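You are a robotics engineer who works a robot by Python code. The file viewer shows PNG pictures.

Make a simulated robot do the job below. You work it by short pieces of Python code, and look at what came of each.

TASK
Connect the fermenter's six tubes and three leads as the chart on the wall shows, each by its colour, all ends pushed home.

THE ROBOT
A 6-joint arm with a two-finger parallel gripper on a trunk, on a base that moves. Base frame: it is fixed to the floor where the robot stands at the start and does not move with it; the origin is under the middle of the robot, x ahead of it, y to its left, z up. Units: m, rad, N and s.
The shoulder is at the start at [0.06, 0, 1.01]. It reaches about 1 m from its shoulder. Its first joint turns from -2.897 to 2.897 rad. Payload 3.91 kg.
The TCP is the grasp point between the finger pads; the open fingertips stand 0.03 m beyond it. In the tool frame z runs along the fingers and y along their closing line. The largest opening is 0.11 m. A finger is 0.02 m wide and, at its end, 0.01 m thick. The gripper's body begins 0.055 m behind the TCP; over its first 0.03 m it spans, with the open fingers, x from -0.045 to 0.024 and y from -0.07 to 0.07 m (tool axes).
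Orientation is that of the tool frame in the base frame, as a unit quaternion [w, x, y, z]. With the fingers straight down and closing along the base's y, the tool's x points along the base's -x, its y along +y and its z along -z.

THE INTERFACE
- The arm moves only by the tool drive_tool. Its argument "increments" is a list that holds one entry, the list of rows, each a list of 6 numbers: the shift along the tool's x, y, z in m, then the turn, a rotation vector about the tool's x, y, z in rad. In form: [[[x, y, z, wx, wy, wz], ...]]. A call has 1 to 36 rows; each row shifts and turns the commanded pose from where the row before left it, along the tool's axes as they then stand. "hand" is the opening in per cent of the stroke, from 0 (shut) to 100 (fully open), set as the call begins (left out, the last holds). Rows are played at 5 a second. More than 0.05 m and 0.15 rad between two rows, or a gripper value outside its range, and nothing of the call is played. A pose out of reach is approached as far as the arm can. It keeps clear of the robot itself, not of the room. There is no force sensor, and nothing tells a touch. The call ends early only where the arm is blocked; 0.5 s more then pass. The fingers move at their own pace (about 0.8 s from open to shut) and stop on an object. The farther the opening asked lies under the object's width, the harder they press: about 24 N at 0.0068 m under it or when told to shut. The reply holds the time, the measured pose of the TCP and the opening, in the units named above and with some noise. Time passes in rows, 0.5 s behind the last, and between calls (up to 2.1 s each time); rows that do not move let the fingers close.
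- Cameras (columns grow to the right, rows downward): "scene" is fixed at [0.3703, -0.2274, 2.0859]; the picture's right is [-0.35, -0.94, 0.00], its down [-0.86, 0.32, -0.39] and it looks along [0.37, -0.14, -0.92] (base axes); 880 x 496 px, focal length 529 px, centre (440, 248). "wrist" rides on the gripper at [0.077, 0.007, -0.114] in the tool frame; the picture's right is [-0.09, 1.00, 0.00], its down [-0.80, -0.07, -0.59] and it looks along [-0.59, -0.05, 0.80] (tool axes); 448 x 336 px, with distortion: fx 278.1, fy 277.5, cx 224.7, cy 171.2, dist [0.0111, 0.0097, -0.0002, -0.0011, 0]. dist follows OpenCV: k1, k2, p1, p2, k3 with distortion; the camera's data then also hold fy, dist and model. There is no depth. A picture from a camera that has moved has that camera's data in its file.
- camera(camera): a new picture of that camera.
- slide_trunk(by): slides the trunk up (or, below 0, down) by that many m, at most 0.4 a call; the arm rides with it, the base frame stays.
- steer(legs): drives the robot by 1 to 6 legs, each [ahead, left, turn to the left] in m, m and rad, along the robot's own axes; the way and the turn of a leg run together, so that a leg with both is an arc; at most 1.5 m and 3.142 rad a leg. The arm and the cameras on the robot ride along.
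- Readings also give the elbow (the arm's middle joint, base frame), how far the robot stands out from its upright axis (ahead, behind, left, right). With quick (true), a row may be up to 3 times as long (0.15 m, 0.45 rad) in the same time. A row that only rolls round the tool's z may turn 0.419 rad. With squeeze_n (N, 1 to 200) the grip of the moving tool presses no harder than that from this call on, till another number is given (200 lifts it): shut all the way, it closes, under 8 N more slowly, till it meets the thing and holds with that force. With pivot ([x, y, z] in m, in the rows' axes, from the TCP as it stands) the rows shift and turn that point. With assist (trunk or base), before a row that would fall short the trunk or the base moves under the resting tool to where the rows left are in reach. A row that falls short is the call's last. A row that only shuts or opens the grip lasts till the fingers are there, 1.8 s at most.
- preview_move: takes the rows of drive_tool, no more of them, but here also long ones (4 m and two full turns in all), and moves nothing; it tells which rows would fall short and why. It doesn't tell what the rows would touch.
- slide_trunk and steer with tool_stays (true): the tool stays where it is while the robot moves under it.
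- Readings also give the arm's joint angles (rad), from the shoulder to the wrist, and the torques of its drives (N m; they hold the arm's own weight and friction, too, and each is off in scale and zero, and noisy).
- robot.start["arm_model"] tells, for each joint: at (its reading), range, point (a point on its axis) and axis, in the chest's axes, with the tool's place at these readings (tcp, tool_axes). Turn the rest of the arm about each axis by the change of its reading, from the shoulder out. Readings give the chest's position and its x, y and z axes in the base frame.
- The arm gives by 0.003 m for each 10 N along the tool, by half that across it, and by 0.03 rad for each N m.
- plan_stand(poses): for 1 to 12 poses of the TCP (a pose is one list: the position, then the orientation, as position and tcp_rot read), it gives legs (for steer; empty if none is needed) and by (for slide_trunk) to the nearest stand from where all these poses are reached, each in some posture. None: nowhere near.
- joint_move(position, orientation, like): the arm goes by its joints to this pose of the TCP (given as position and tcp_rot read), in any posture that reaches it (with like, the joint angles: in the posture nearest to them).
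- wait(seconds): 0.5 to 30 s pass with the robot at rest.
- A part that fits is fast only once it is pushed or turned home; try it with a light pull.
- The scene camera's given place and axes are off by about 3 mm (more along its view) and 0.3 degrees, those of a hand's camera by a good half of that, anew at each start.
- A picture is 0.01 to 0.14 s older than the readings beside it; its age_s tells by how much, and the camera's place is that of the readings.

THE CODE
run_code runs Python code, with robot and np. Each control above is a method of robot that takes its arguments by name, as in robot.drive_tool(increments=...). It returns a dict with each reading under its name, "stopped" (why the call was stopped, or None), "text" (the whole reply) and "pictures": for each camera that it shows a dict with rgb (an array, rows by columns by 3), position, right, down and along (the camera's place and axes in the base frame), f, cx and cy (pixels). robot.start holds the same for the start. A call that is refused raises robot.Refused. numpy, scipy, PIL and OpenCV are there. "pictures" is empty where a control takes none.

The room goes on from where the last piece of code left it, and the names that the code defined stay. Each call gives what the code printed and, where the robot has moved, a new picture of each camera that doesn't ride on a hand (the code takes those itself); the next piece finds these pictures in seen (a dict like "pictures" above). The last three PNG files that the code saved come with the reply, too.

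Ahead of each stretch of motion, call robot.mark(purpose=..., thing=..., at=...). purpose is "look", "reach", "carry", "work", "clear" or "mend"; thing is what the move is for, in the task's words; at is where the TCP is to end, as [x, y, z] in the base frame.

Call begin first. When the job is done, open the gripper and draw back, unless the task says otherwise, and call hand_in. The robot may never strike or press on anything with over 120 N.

Request:
begin()

```text
The code runs in /workdir/runs/start0.
time: 0.0
position: [0.4234, 0.1165, 1.1613]
tcp_rot: [0.0, 0.0, 1.0, 0.001]
width: 0.11
joint angles: [-0.48, 0.161, 0.0, 1.484, 0.0, 1.497, 0.48]
joint torques: [-0.12, -9.29, 0.41, -8.94, -0.98, -0.03, -0.06]
elbow: [0.0774, 0.0062, 1.4423]
trunk travel left (down, up): [-0.425, 0.115]
robot x, y, heading: [-0.0007, 0.0012, -0.004]
stands out: [0.471, 0.28, 0.28, 0.28]
chest position: [0.0008, 0.0012, 1.0091]
chest axes: [[1.0, 0.0, -0.0003], [0.0, 1.0, -0.0003], [0.0003, 0.0003, 1.0]]
at 0 s; pictures: scene
```

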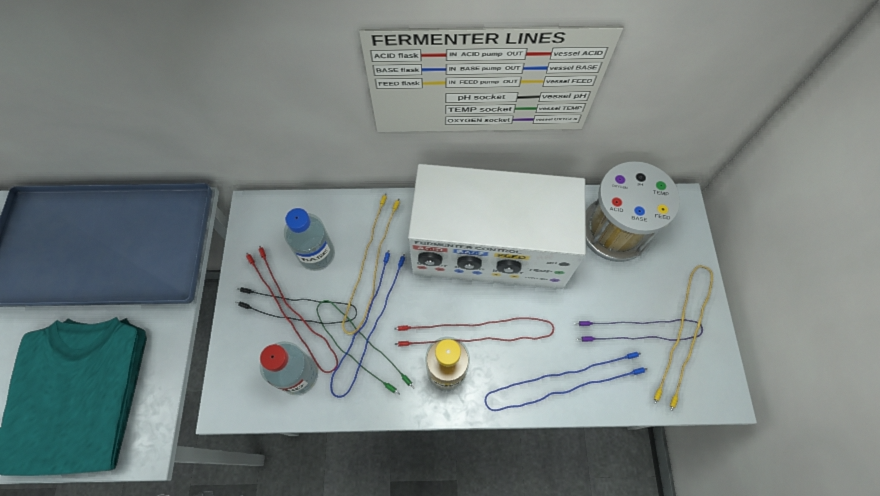

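```python
import numpy as np, cv2, json
from PIL import Image
s=robot.start
for k,v in s.items():
    if k!='pictures': print(k, v)
for k,v in s['pictures'].items():
    print(k,{a:(b if a!='rgb' else b.shape) for a,b in v.items()})
im=s['pictures']['scene']['rgb']
Image.fromarray(im).crop((200,150,480,440)).resize((1120,1160),Image.LANCZOS).save('a.png')
Image.fromarray(im).crop((400,150,770,440)).resize((1480,1160),Image.LANCZOS).save('b.png')
w=robot.camera(camera='wrist')
print(w.keys())
print({a:(b if a!='rgb' else b.shape) for a,b in w['pictures']['wrist'].items()})
Image.fromarray(w['pictures']['wrist']['rgb']).resize((896,672),Image.LANCZOS).save('c.png')
```

```text
stopped None
text time: 0.0
position: [0.4234, 0.1165, 1.1613]
tcp_rot: [0.0, 0.0, 1.0, 0.001]
width: 0.11
joint angles: [-0.48, 0.161, 0.0, 1.484, 0.0, 1.497, 0.48]
joint torques: [-0.12, -9.29, 0.41, -8.94, -0.98, -0.03, -0.06]
elbow: [0.0774, 0.0062, 1.4423]
trunk travel left (down, up): [-0.425, 0.115]
robot x, y, heading: [-0.0007, 0.0012, -0.004]
stands out: [0.471, 0.28, 0.28, 0.28]
chest position: [0.0008, 0.0012, 1.0091]
chest axes: [[1.0, 0.0, -0.0003], [0.0, 1.0, -0.0003], [0.0003, 0.0003, 1.0]]
time 0.0
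position [0.4234, 0.1165, 1.1613]
tcp_rot [0.0, 0.0, 1.0, 0.001]
width 0.11
joint angles [-0.48, 0.161, 0.0, 1.484, 0.0, 1.497, 0.48]
joint torques [-0.12, -9.29, 0.41, -8.94, -0.98, -0.03, -0.06]
elbow [0.0774, 0.0062, 1.4423]
trunk travel left (down, up) [-0.425, 0.115]
robot x, y, heading [-0.0007, 0.0012, -0.004]
stands out [0.471, 0.28, 0.28, 0.28]
chest position [0.0008, 0.0012, 1.0091]
chest axes [[1.0, 0.0, -0.0003], [0.0, 1.0, -0.0003], [0.0003, 0.0003, 1.0]]
arm_model {'at': [-0.48066, 0.16074, 0.0, 1.48353, 0.0, 1.49732, 0.48066], 'range': [[-2.86234, 2.86234], [-1.46608, 2.05949], [0.0, 0.0], [0.03491, 2.6529], [-2.86234, 2.86234], [-2.00713, 2.00713], [-3.00197, 3.00197]], 'point': [[0.0597, -0.0003, -0.1799], [0.0597, -0.0003, 0.0001], [0.0779, 0.0092, 0.1275], [0.0768, 0.0085, 0.4326], [0.1754, 0.06, 0.3743], [0.422, 0.1151, 0.3564], [0.422, 0.1152, 0.2864]], 'axis': [[0.0003, 0.0003, -1.0], [-0.4624, 0.8867, 0.0001], [0.0, 0.0, 0.0], [-0.4624, 0.8867, 0.0001], [0.8843, 0.4612, -0.073], [-0.4624, 0.8867, 0.0001], [0.0004, 0.0003, -1.0]], 'slides': [False, False, False, False, False, False, False], 'tcp': [0.4221, 0.1152, 0.1514], 'tool_axes': [[-1.0, 0.0, -0.0004], [0.0, 1.0, 0.0003], [0.0004, 0.0003, -1.0]]}
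scene {'position': array([ 0.3703, -0.2274,  2.0859]), 'right': array([-0.3535, -0.9354,  0.    ]), 'down': array([-0.8599,  0.3249, -0.3938]), 'along': array([ 0.3683, -0.1392, -0.9192]), 'f': 529.4, 'cx': 440.0, 'cy': 248.0, 'age_s': 0.028, 'rgb': (496, 880, 3)}
wrist {'position': array([0.3463, 0.1221, 1.2744]), 'right': array([ 8.87e-02,  9.96e-01, -6.00e-04]), 'down': array([ 0.8001, -0.0709,  0.5957]), 'along': array([ 0.5933, -0.0533, -0.8032]), 'f': 278.1, 'cx': 224.7, 'cy': 171.2, 'fy': 277.5, 'dist': array([ 0.0111,  0.0097, -0.0002, -0.0011,  0.    ]), 'model': 'radial', 'age_s': 0.048, 'rgb': (336, 448, 3)}
dict_keys(['stopped', 'text', 'taken', 'pictures'])
{'position': array([0.3463, 0.1221, 1.2744]), 'right': array([ 8.87e-02,  9.96e-01, -6.00e-04]), 'down': array([ 0.8001, -0.0709,  0.5957]), 'along': array([ 0.5933, -0.0533, -0.8032]), 'f': 278.1, 'cx': 224.7, 'cy': 171.2, 'fy': 277.5, 'dist': array([ 0.0111,  0.0097, -0.0002, -0.0011,  0.    ]), 'model': 'radial', 'age_s': 0.048, 'rgb': (336, 448, 3)}
at 0 s; pictures: a.png, b.png, c.png
```

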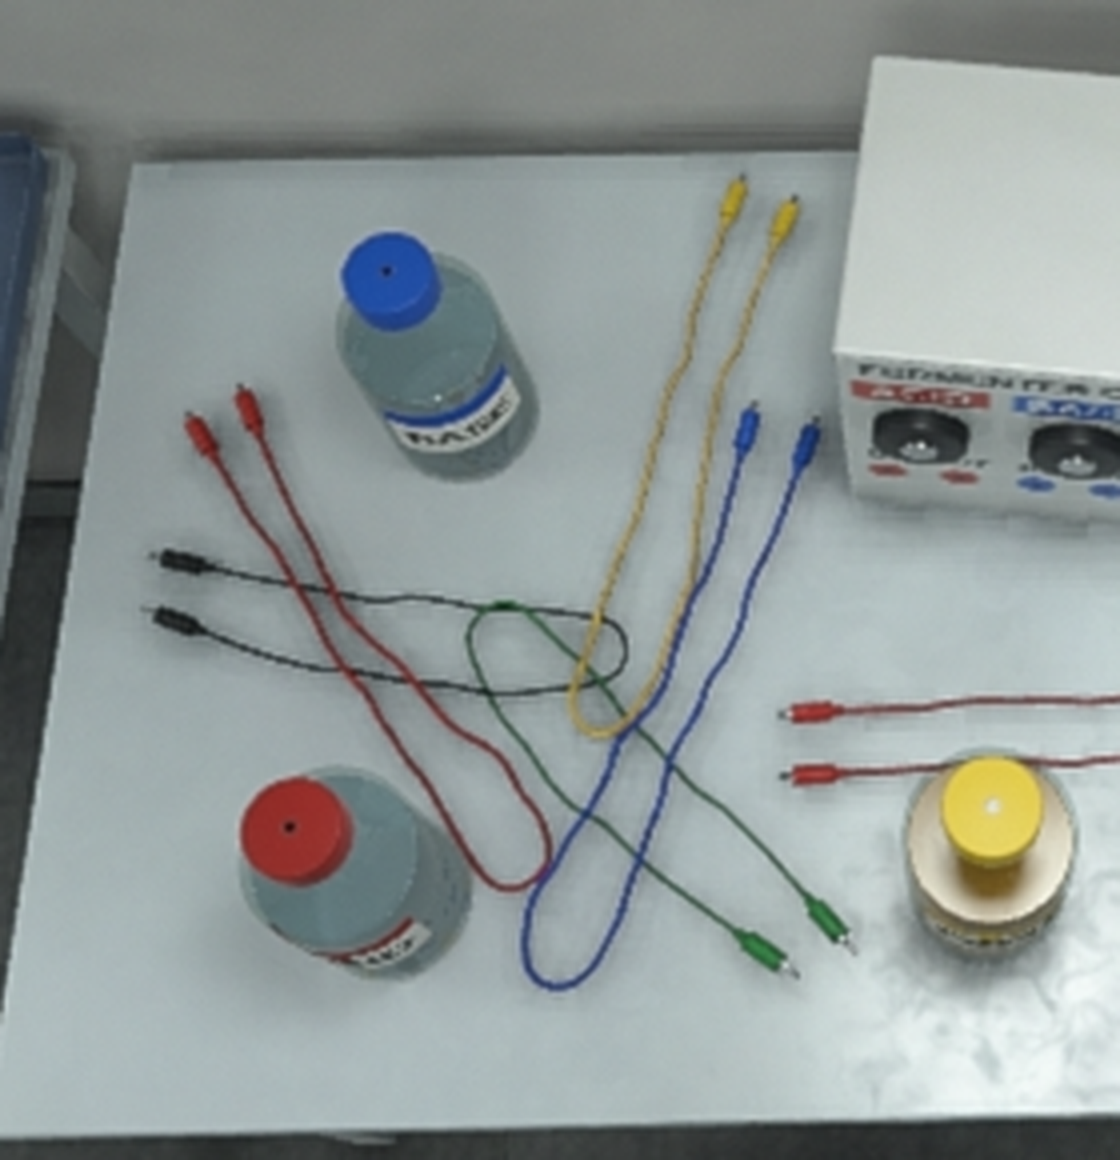

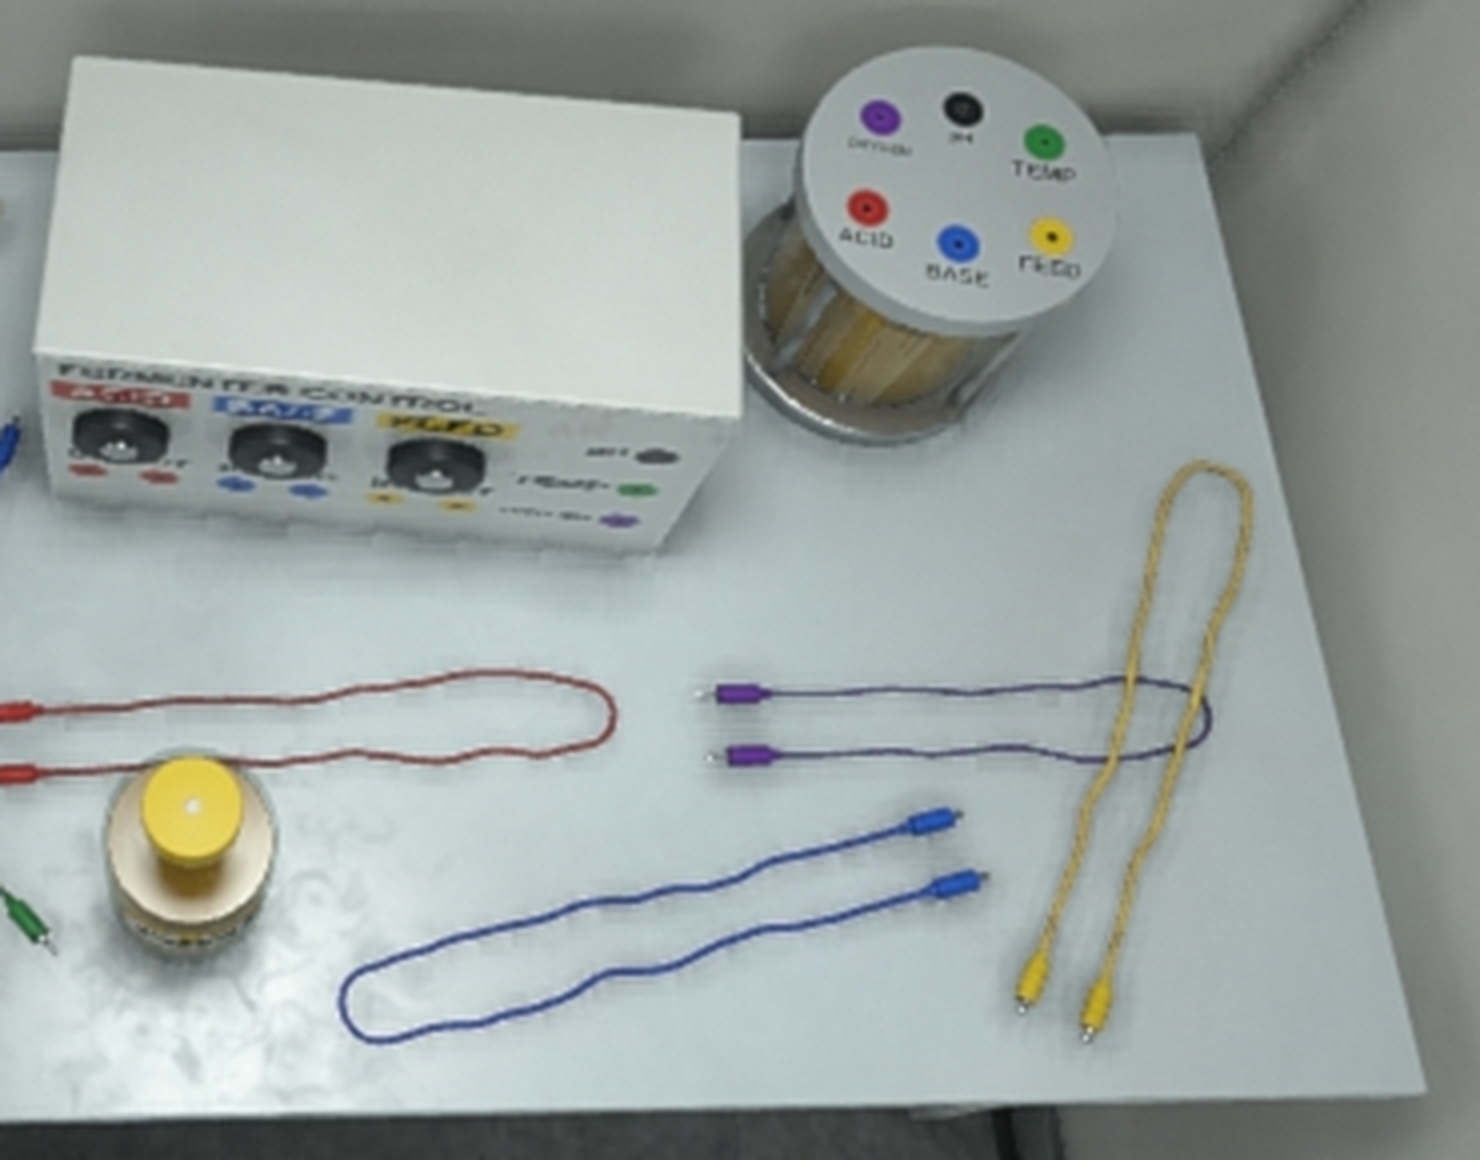

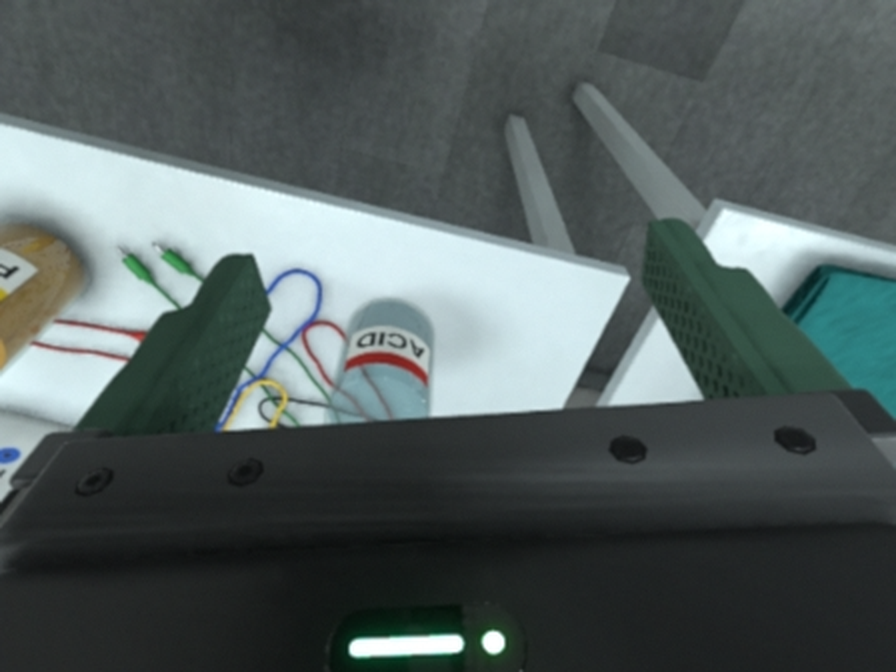

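```python
ims=[]
for i in range(12):
    r=robot.camera(camera='scene'); ims.append(r['pictures']['scene']['rgb'].astype(float))
print(r['text'])
avg0=np.mean(ims,0); print(np.std(ims,0).mean())
SC=r['pictures']['scene']
def crop(im,box,k,name):
    I=Image.fromarray(np.clip(im,0,255).astype(np.uint8)).crop(box)
    I.resize((I.width*k,I.height*k),Image.BICUBIC).save(name)
crop(avg0,(350,15,635,140),5,'a.png')
crop(avg0,(400,225,595,300),8,'b.png')
crop(avg0,(575,150,695,270),8,'c.png')
```

```text
taken
0.7166234447178002
at 0 s; pictures: a.png, b.png, c.png
```

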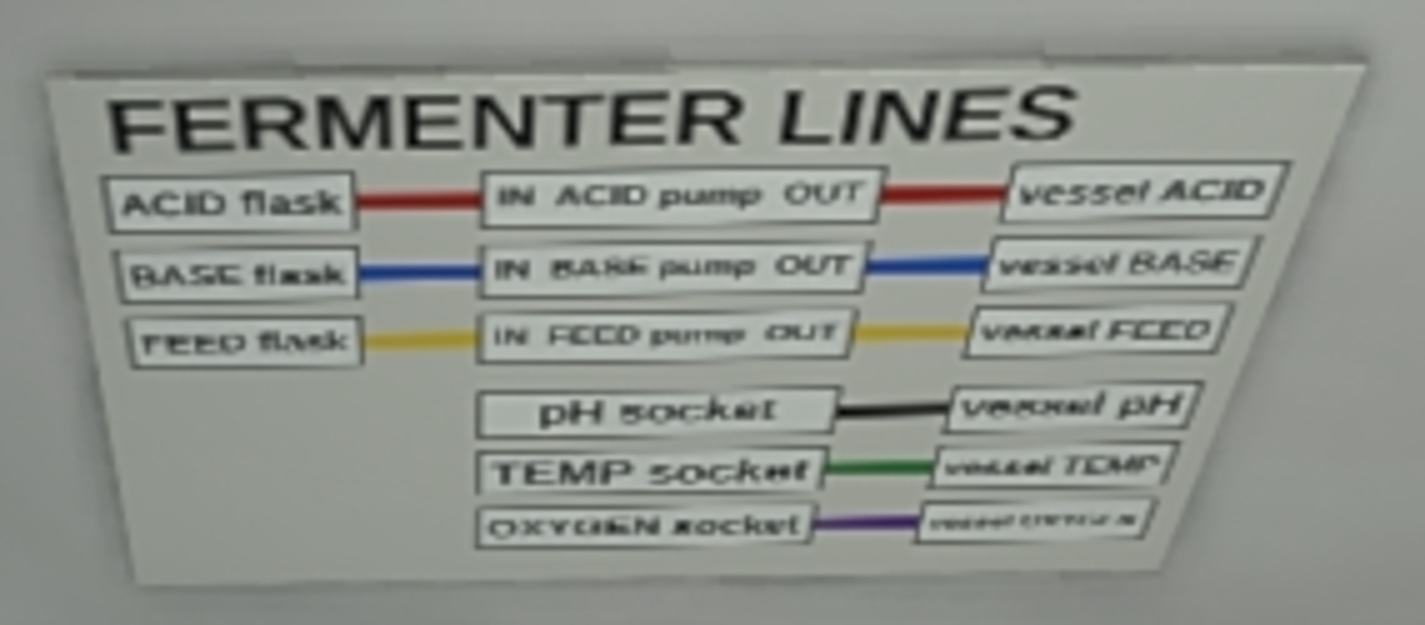

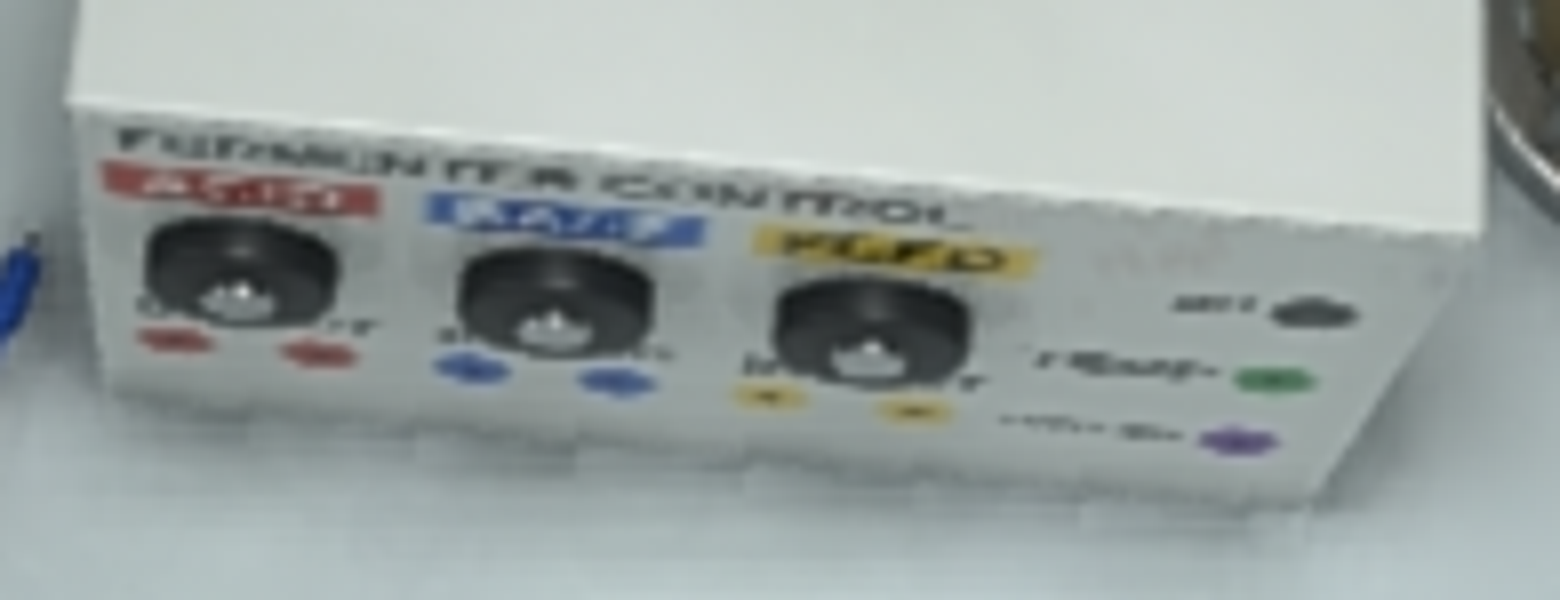

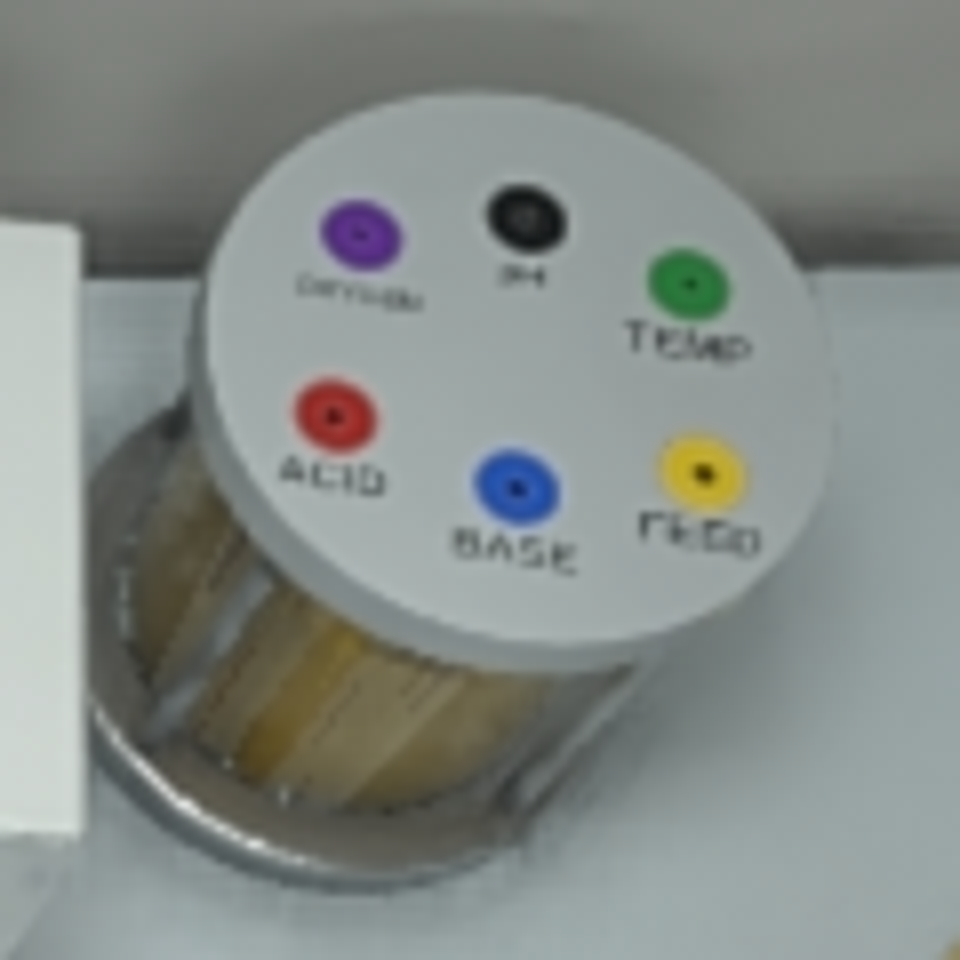

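```python
from scipy.spatial.transform import Rotation as Rot
np.set_printoptions(precision=4,suppress=True,linewidth=160)
def camR(c):
    R=np.stack([c['right'],c['down'],c['along']],1).astype(float)
    U,_,Vt=np.linalg.svd(R); return U@Vt
def camK(c):
    return np.array([[c['f'],0,c['cx']],[0,c.get('fy',c['f']),c['cy']],[0,0,1.]]), np.array(c.get('dist',np.zeros(5)),float)
def ray(c,uv):
    K,d=camK(c)
    p=cv2.undistortPoints(np.array(uv,float).reshape(1,1,2),K,d).ravel()
    v=camR(c)@np.array([p[0],p[1],1]); return np.array(c['position'],float),v/np.linalg.norm(v)
def proj(c,P):
    K,d=camK(c); P=np.atleast_2d(P).astype(float)
    q=(P-c['position'])@camR(c)
    o=cv2.projectPoints(q.reshape(-1,1,3),np.zeros(3),np.zeros(3),K,d)[0].reshape(-1,2)
    return o[0] if len(o)==1 else o
def onz(c,uv,z):
    o,v=ray(c,uv); return o+v*(z-o[2])/v[2]
def onplane(c,uv,p,n):
    o,v=ray(c,uv); return o+v*((np.array(p)-o)@n)/(v@n)
def tri(obs):
    A=np.zeros((3,3));b=np.zeros(3)
    for c,uv in obs:
        o,v=ray(c,uv);M=np.eye(3)-np.outer(v,v);A+=M;b+=M@o
    P=np.linalg.solve(A,b)
    return P,[np.round(proj(c,P)-uv,2) for c,uv in obs]
W0=w['pictures']['wrist']
print(tri([(SC,(196,434)),(W0,(313.5,137))]))
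print(tri([(SC,(200+763/4,150+952/4)),(W0,(176/2,261/2))]))
print(tri([(SC,(200+828/4,150+921/4)),(W0,(138/2,268/2))]))
print(tri([(SC,(200+556/4,150+988/4)),(W0,(296/2,270/2))]))
crop(W0['rgb'],(0,90,230,240),6,'a.png')
crop(avg0,(370,330,480,410),12,'b.png')
```

```text
(array([0.6601, 0.2861, 0.7486]), [array([ 0.02, -0.  ]), array([0.02, 0.  ])])
(array([ 0.5956, -0.1836,  0.7615]), [array([-0.11, -0.11]), array([-0.13, -0.16])])
(array([ 0.6   , -0.2266,  0.7604]), [array([-0.32, -0.33]), array([-0.39, -0.45])])
(array([ 0.617, -0.061,  0.765]), [array([0.69, 0.51]), array([0.7 , 0.76])])
at 0 s; pictures: a.png, b.png
```

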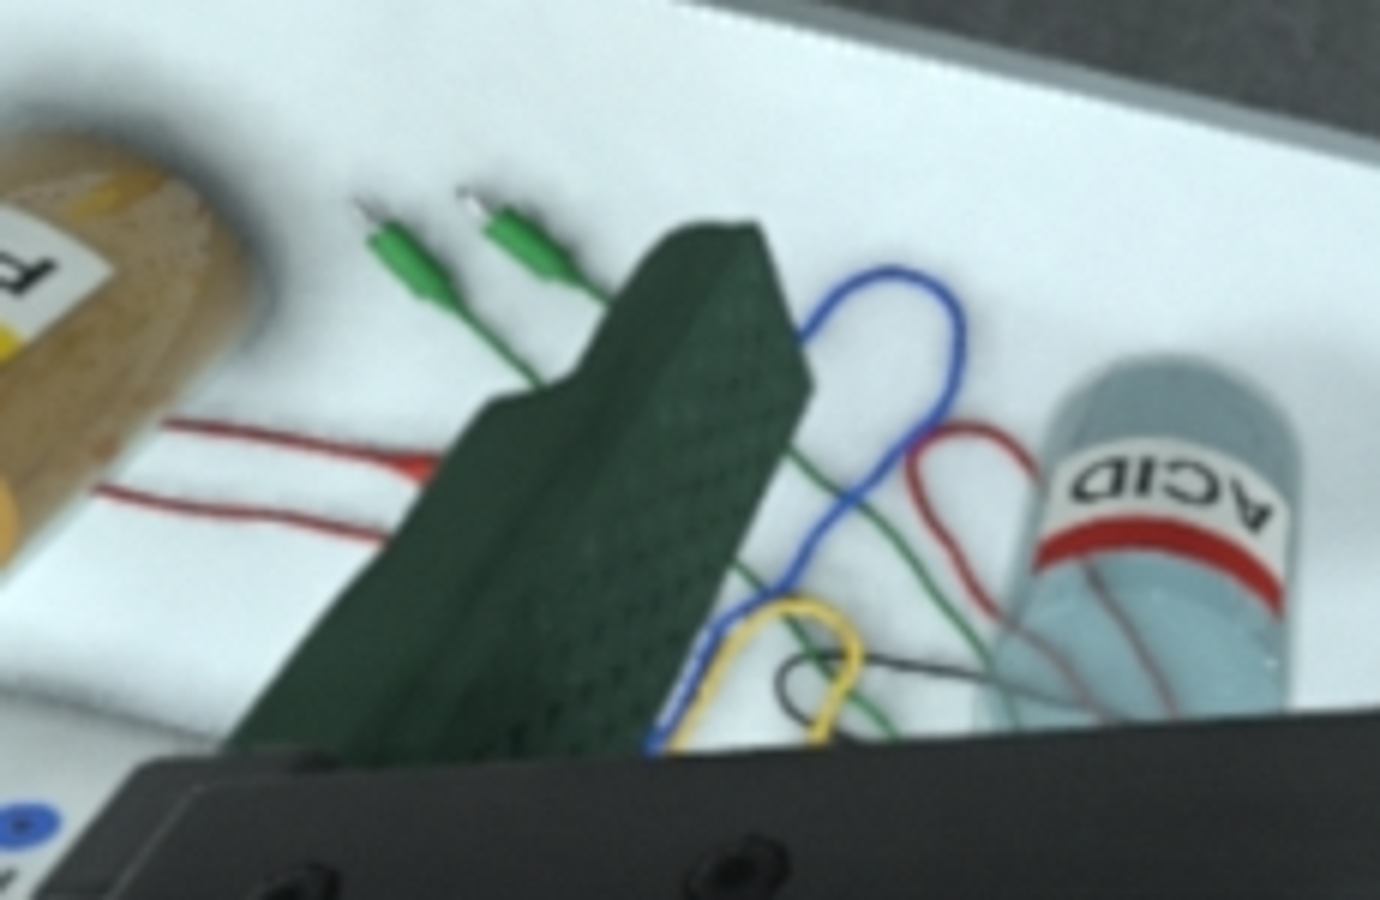

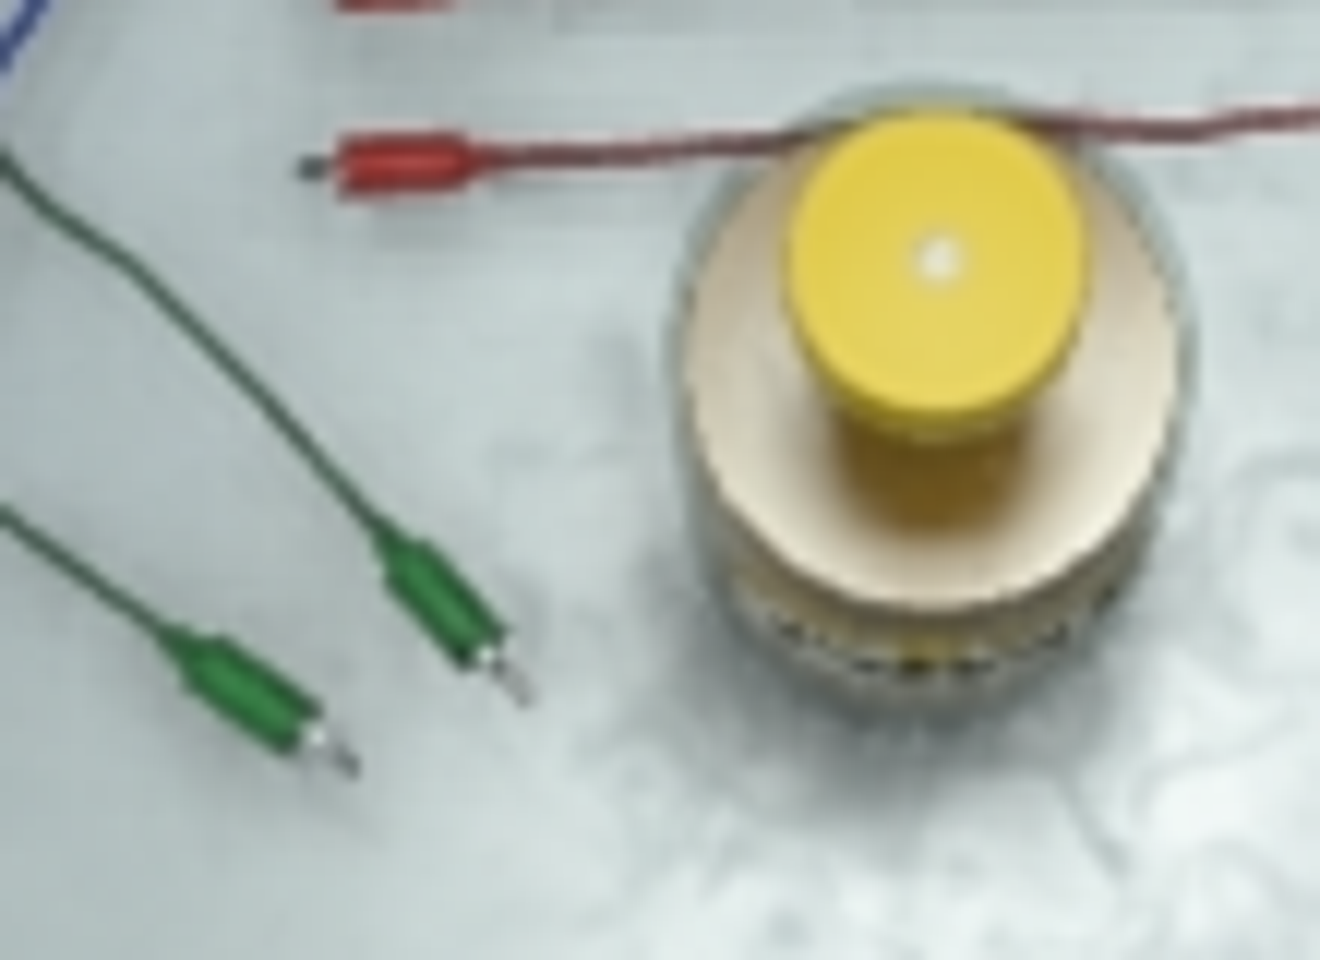

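```python
ZT=0.75
cor={'nl':(196,434),'nr':(756.5,423),'fl':(233,190.5),'fr':(699.5,183.5)}
C={k:onz(SC,v,ZT) for k,v in cor.items()};print(C)
print(np.linalg.norm(C['nl']-C['nr']),np.linalg.norm(C['fl']-C['fr']),np.linalg.norm(C['nl']-C['fl']),np.linalg.norm(C['nr']-C['fr']))
d=C['nl']-C['nr'];print('table yaw',np.degrees(np.arctan2(d[1],d[0]))-90)
bl=onz(SC,(400+105/8,225+392/8),ZT);br=onz(SC,(400+1310/8,225+500/8),ZT)
print('box bottom',bl,br,np.linalg.norm(bl-br),np.degrees(np.arctan2(*(bl-br)[1::-1]))-90)
for z in (0.93,0.95,0.97,0.99):
    print(z,onz(SC,(400+68/8,225+102/8),z),onz(SC,(400+1482/8,225+238/8),z),onz(SC,(418.5,164.5),z),onz(SC,(585,178.5),z))
ex=(bl-br)/np.linalg.norm(bl-br); nb=np.array([ex[1],-ex[0],0])
socks={'Rin':(175,340),'Rout':(318,354),'Bin':(472,369),'Bout':(617,382),'Yin':(769,397),'Yout':(915,412),'pH':(1314,313),'TEMP':(1274,380),'OX':(1239,441)}
for k,(a,b) in socks.items():
    P=onplane(SC,(400+a/8-.5,225+b/8-.5),bl,nb);print(k,P,(P-bl)@ex)
print(tri([(SC,(400+472/8-.5,225+369/8-.5)),(W0,(22/6-.5,90+824/6-.5))]))
print('vessel base',[onz(SC,p,ZT) for p in [(620,261),(585,225)]])
for z in (0.97,1.0,1.03,1.06):
    print(z,onz(SC,(575+520/8,150+368/8),z))
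print('green',onz(SC,(200+763/4,150+952/4),ZT+.007))
```

```text
{'nl': array([0.6598, 0.2856, 0.75  ]), 'nr': array([ 0.2083, -0.9798,  0.75  ]), 'fl': array([1.2847, 0.0641, 0.75  ]), 'fr': array([ 0.83  , -1.2046,  0.75  ])}
1.343525663652986 1.3477942594939731 0.6630570712251675 0.6611150460771325
table yaw -19.633928584107508
box bottom [ 0.86   -0.3352  0.75  ] [ 0.6823 -0.6972  0.75  ] 0.4032746107070521 -26.14490764534885
0.93 [ 0.8851 -0.3413  0.93  ] [ 0.696  -0.7173  0.93  ] [ 1.0693 -0.433   0.93  ] [ 0.8825 -0.8111  0.93  ]
0.95 [ 0.8762 -0.3393  0.95  ] [ 0.6903 -0.7088  0.95  ] [ 1.0572 -0.4295  0.95  ] [ 0.8736 -0.801   0.95  ]
0.97 [ 0.8673 -0.3374  0.97  ] [ 0.6847 -0.7004  0.97  ] [ 1.0451 -0.4259  0.97  ] [ 0.8648 -0.7909  0.97  ]
0.99 [ 0.8584 -0.3354  0.99  ] [ 0.6791 -0.6919  0.99  ] [ 1.033  -0.4223  0.99  ] [ 0.8559 -0.7808  0.99  ]
Rin [ 0.8493 -0.357   0.8081] -0.02420025205841376
Rout [ 0.8289 -0.3986  0.807 ] -0.07063606520880633
Bin [ 0.8069 -0.4435  0.8058] -0.12058954698244144
Bout [ 0.7862 -0.4856  0.8057] -0.16750546642543956
Yin [ 0.7645 -0.5297  0.8044] -0.21668200464804563
Yout [ 0.7437 -0.5722  0.8026] -0.2639433731324434
pH [ 0.6978 -0.6656  0.9147] -0.36802267233393
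TEMP [ 0.6979 -0.6654  0.8582] -0.3678087662935568
OX [ 0.6978 -0.6656  0.8025] -0.3680296721705471
(array([ 0.8008, -0.4419,  0.8196]), [array([0.46, 0.37]), array([0.54, 0.44])])
vessel base [array([ 0.6968, -0.8736,  0.75  ]), array([ 0.8277, -0.8339,  0.75  ])]
0.97 [ 0.7749 -0.8921  0.97  ]
1.0 [ 0.764  -0.8743  1.    ]
1.03 [ 0.7531 -0.8564  1.03  ]
1.06 [ 0.7423 -0.8385  1.06  ]
green [ 0.596  -0.1836  0.757 ]
at 0 s; pictures: none, as the robot has not moved
```

```python
rs=[robot.wait(seconds=0.5) for i in range(6)]
for r in rs:
    c=robot.camera(camera='wrist')['pictures']['wrist']
    print(r['time'],r['position'],r['tcp_rot'],r['width'],r['robot x, y, heading'],r['chest position'],c['position'],c['along'],r['joint angles'])
print(rs[-1].keys())
ims=[robot.camera(camera='wrist')['pictures']['wrist']['rgb'].astype(float) for i in range(8)]
wa=np.mean(ims,0)
g=255*(wa/255)**0.55
crop(g,(60,110,160,220),10,'a.png');crop(g,(305,95,415,210),10,'b.png')
```

```text
0.5 [0.4234, 0.1165, 1.1614] [0.0, 0.0, 1.0, 0.001] 0.11 [-0.0007, 0.0012, -0.004] [0.0008, 0.0012, 1.0091] [0.3463 0.1221 1.2744] [ 0.5934 -0.0533 -0.8031] [-0.48, 0.161, 0.0, 1.484, 0.0, 1.497, 0.48]
1.0 [0.4234, 0.1165, 1.1613] [0.0, 0.0, 1.0, 0.001] 0.11 [-0.0007, 0.0012, -0.004] [0.0008, 0.0012, 1.0091] [0.3463 0.1221 1.2744] [ 0.5934 -0.0533 -0.8031] [-0.48, 0.161, 0.0, 1.484, 0.0, 1.497, 0.48]
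1.5 [0.4234, 0.1165, 1.1614] [0.0, 0.0, 1.0, 0.001] 0.11 [-0.0007, 0.0012, -0.004] [0.0008, 0.0012, 1.0091] [0.3463 0.1221 1.2744] [ 0.5934 -0.0533 -0.8031] [-0.48, 0.161, 0.0, 1.484, 0.0, 1.497, 0.48]
2.0 [0.4234, 0.1165, 1.1614] [0.0, 0.0, 1.0, 0.001] 0.11 [-0.0007, 0.0012, -0.004] [0.0008, 0.0012, 1.0091] [0.3463 0.1221 1.2744] [ 0.5934 -0.0533 -0.8031] [-0.48, 0.161, 0.0, 1.484, 0.0, 1.497, 0.48]
2.5 [0.4234, 0.1165, 1.1614] [0.0, 0.0, 1.0, 0.001] 0.11 [-0.0007, 0.0012, -0.004] [0.0008, 0.0012, 1.0091] [0.3463 0.1221 1.2744] [ 0.5934 -0.0533 -0.8031] [-0.48, 0.161, 0.0, 1.484, 0.0, 1.497, 0.48]
3.1 [0.4234, 0.1165, 1.1614] [0.0, 0.0, 1.0, 0.001] 0.11 [-0.0007, 0.0012, -0.004] [0.0008, 0.0012, 1.0091] [0.3463 0.1221 1.2744] [ 0.5934 -0.0533 -0.8031] [-0.48, 0.161, 0.0, 1.484, 0.0, 1.497, 0.48]
dict_keys(['stopped', 'text', 'time', 'position', 'tcp_rot', 'width', 'joint angles', 'joint torques', 'elbow', 'trunk travel left (down, up)', 'robot x, y, heading', 'stands out', 'chest position', 'chest axes', 'pictures'])
at 3 s; pictures: scene, a.png, b.png
```

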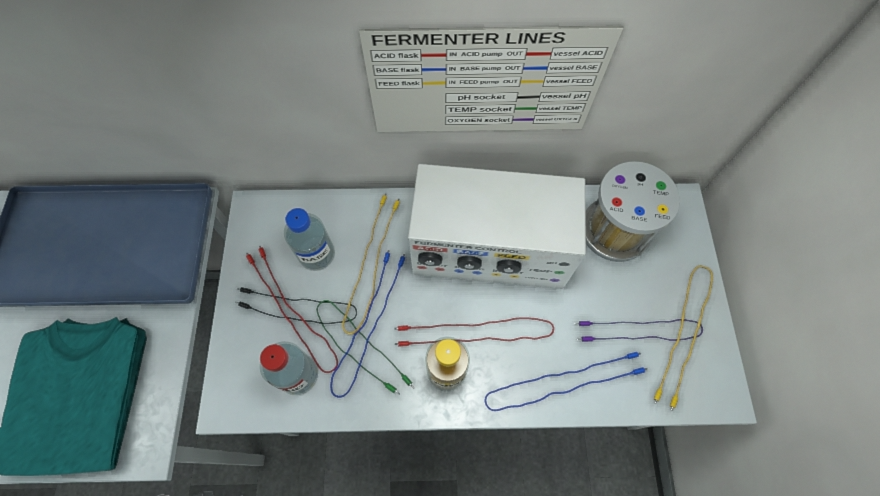

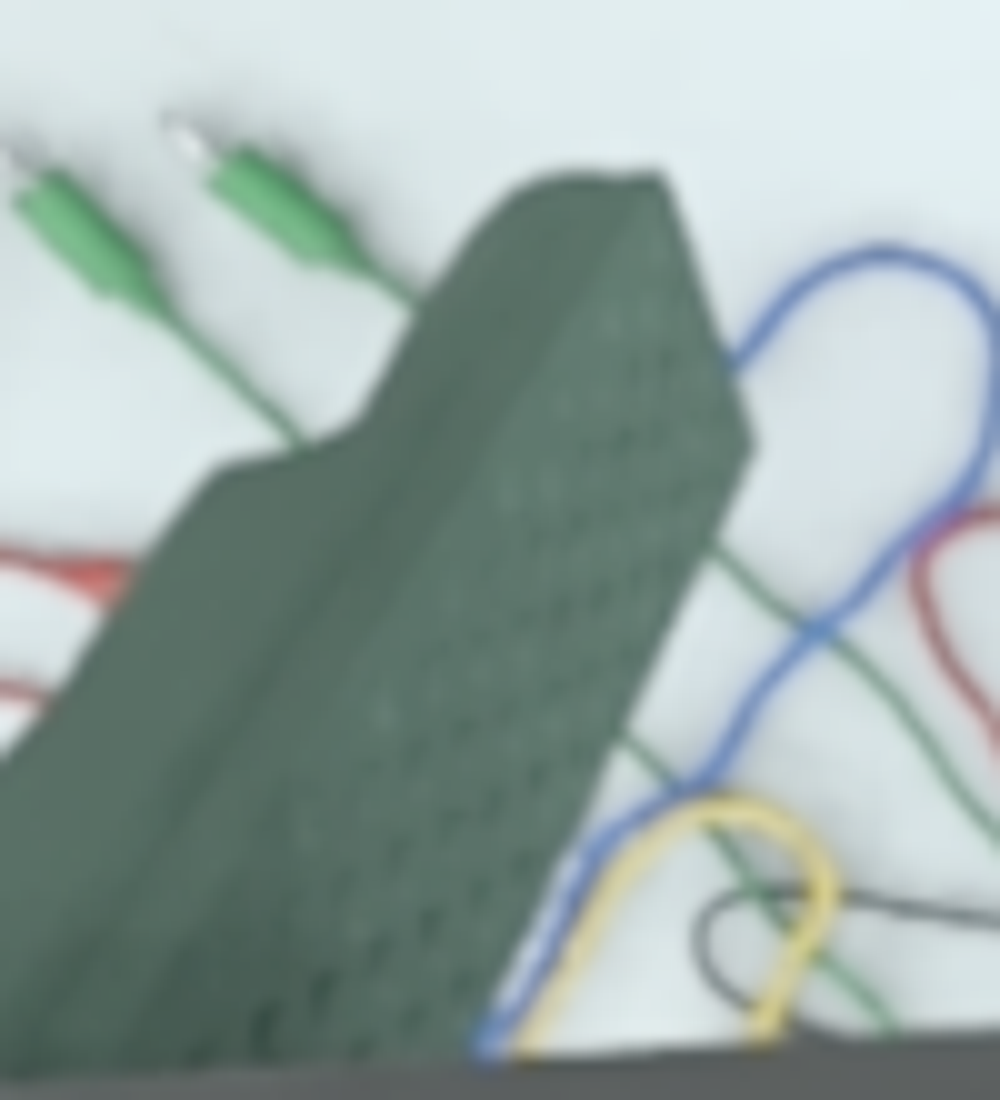

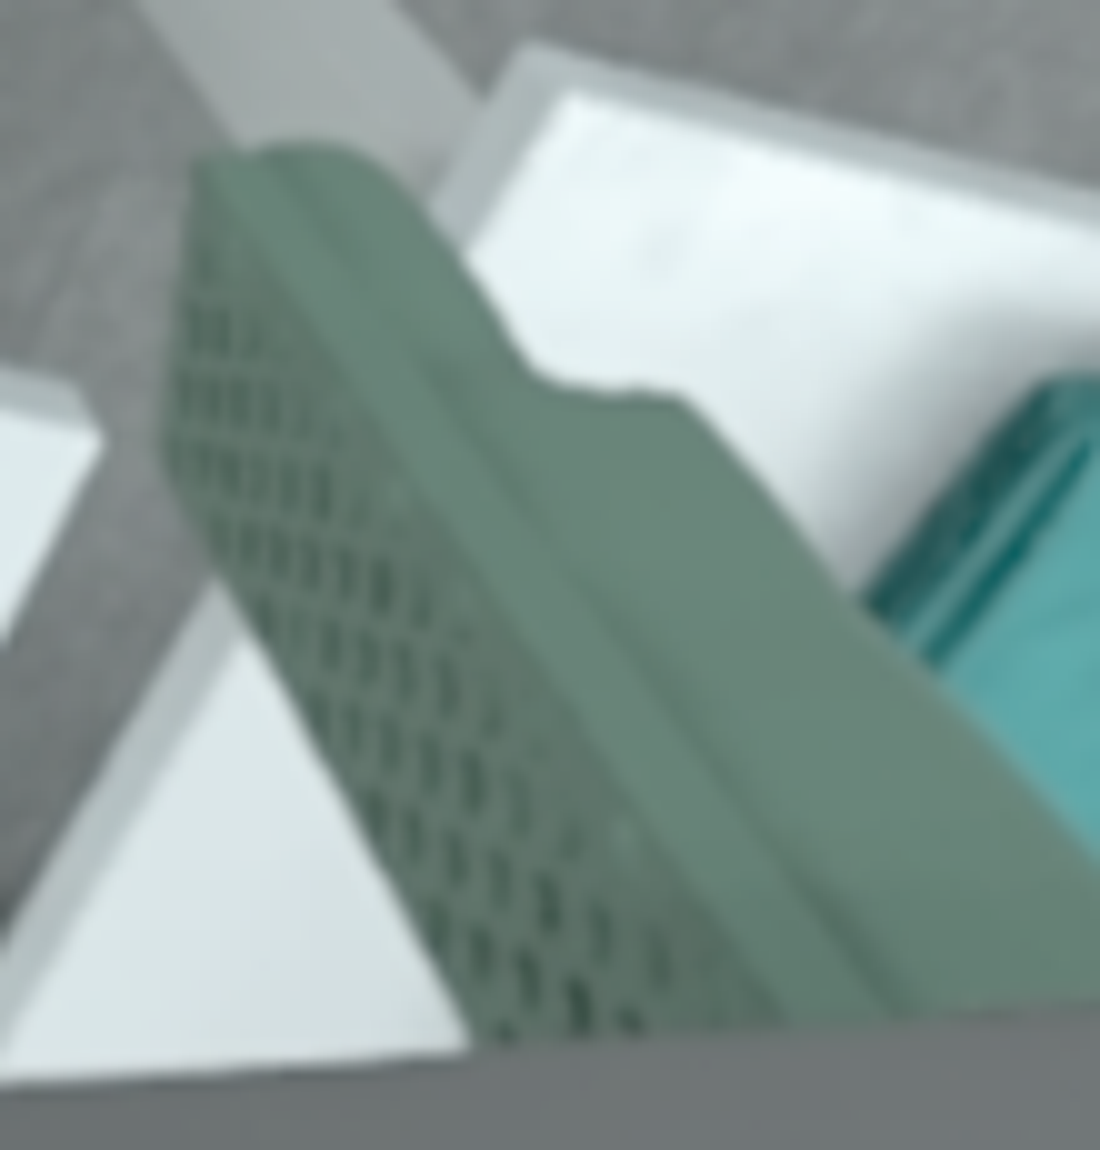

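```python
def q2R(q): return Rot.from_quat([q[1],q[2],q[3],q[0]]).as_matrix()
def R2q(R):
    q=Rot.from_matrix(R).as_quat(); return [q[3],q[0],q[1],q[2]]
last=rs[-1]
Rt=q2R(last['tcp_rot']);pt=np.array(last['position'])
c=robot.camera(camera='wrist')['pictures']['wrist']
CT=dict(c); CT['position']=Rt.T@(c['position']-pt)
for k in ('right','down','along'): CT[k]=Rt.T@c[k]
print({k:v for k,v in CT.items() if k!='rgb'})
L=[(665,172),(757,445),(487,1000),(430,560),(200,900)]
Rr=[(192,158),(165,460),(470,1045),(790,1020)]
for p in L: print('L',onplane(CT,(60+p[0]/10-.5,110+p[1]/10-.5),[0,-.055,0],np.array([0,1,0])))
for p in Rr: print('R',onplane(CT,(305+p[0]/10-.5,95+p[1]/10-.5),[0,.055,0],np.array([0,1,0])))
for p in [(340,145),(540,378),(685,400),(1100,870)]: print('Ro',onplane(CT,(305+p[0]/10-.5,95+p[1]/10-.5),[.01,0,0],np.array([1,0,0])))
yawT=np.radians(-19.63)
RT=Rot.from_euler('z',yawT).as_matrix()
def T(p): return RT.T@np.array(p,float)
def B(p): return RT@np.array(p,float)
def topdown(im,name,X=(0.48,1.22),Y=(-0.9,0.53),z=0.757,res=0.001,c=None,grid=0.1):
    c=c or SC
    xs=np.arange(X[1],X[0],-res);ys=np.arange(Y[1],Y[0],-res)
    G=np.stack(np.meshgrid(xs,ys,indexing='ij'),-1).reshape(-1,2)
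    P=np.c_[G,np.full(len(G),z)]@RT.T
    q=(P-c['position'])@camR(c);K,d=camK(c)
    x=q[:,0]/q[:,2];y=q[:,1]/q[:,2];r2=x*x+y*y;f=1+d[0]*r2+d[1]*r2*r2
    xd=x*f+2*d[2]*x*y+d[3]*(r2+2*x*x);yd=y*f+d[2]*(r2+2*y*y)+2*d[3]*x*y
    u=(K[0,0]*xd+K[0,2]).reshape(len(xs),len(ys)).astype(np.float32);v=(K[1,1]*yd+K[1,2]).reshape(len(xs),len(ys)).astype(np.float32)
    o=cv2.remap(np.clip(im,0,255).astype(np.uint8),u,v,cv2.INTER_CUBIC)
    if grid:
        for gx in np.arange(np.ceil(X[0]/grid)*grid,X[1],grid):
            r_=int(round((X[1]-gx)/res));cv2.line(o,(0,r_),(12,r_),(255,0,255),1);cv2.putText(o,'%.2f'%gx,(14,r_+4),0,0.45,(255,0,255),1)
            for gy in np.arange(np.ceil(Y[0]/grid)*grid,Y[1],grid):
                c_=int(round((Y[1]-gy)/res));cv2.drawMarker(o,(c_,r_),(255,0,255),0,5)
        for gy in np.arange(np.ceil(Y[0]/grid)*grid,Y[1],grid):
            c_=int(round((Y[1]-gy)/res));cv2.putText(o,'%.2f'%gy,(c_-16,14),0,0.45,(255,0,255),1)
    if name: Image.fromarray(o).save(name)
    return o
topdown(avg0,'a.png');
```

```text
{'position': array([ 0.0771,  0.0058, -0.113 ]), 'right': array([-0.0887,  0.996 ,  0.0026]), 'down': array([-0.8   , -0.0697, -0.5958]), 'along': array([-0.5934, -0.0549,  0.803 ]), 'f': 278.1, 'cx': 224.7, 'cy': 171.2, 'fy': 277.5, 'dist': array([ 0.0111,  0.0097, -0.0002, -0.0011,  0.    ]), 'model': 'radial', 'age_s': 0.02}
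L [ 0.0105 -0.055   0.0248]
L [-0.0075 -0.055   0.0248]
L [-0.0073 -0.055  -0.0218]
L [ 0.0102 -0.055  -0.0118]
L [ 0.0111 -0.055  -0.0351]
R [0.0068 0.055  0.0331]
R [-0.0114  0.055   0.0308]
R [-0.0125  0.055  -0.0195]
R [ 0.0074  0.055  -0.0401]
Ro [0.01   0.0606 0.0266]
Ro [0.01   0.0613 0.0006]
Ro [ 0.01    0.0665 -0.0023]
Ro [ 0.01    0.0666 -0.0361]
at 3 s; pictures: a.png
```

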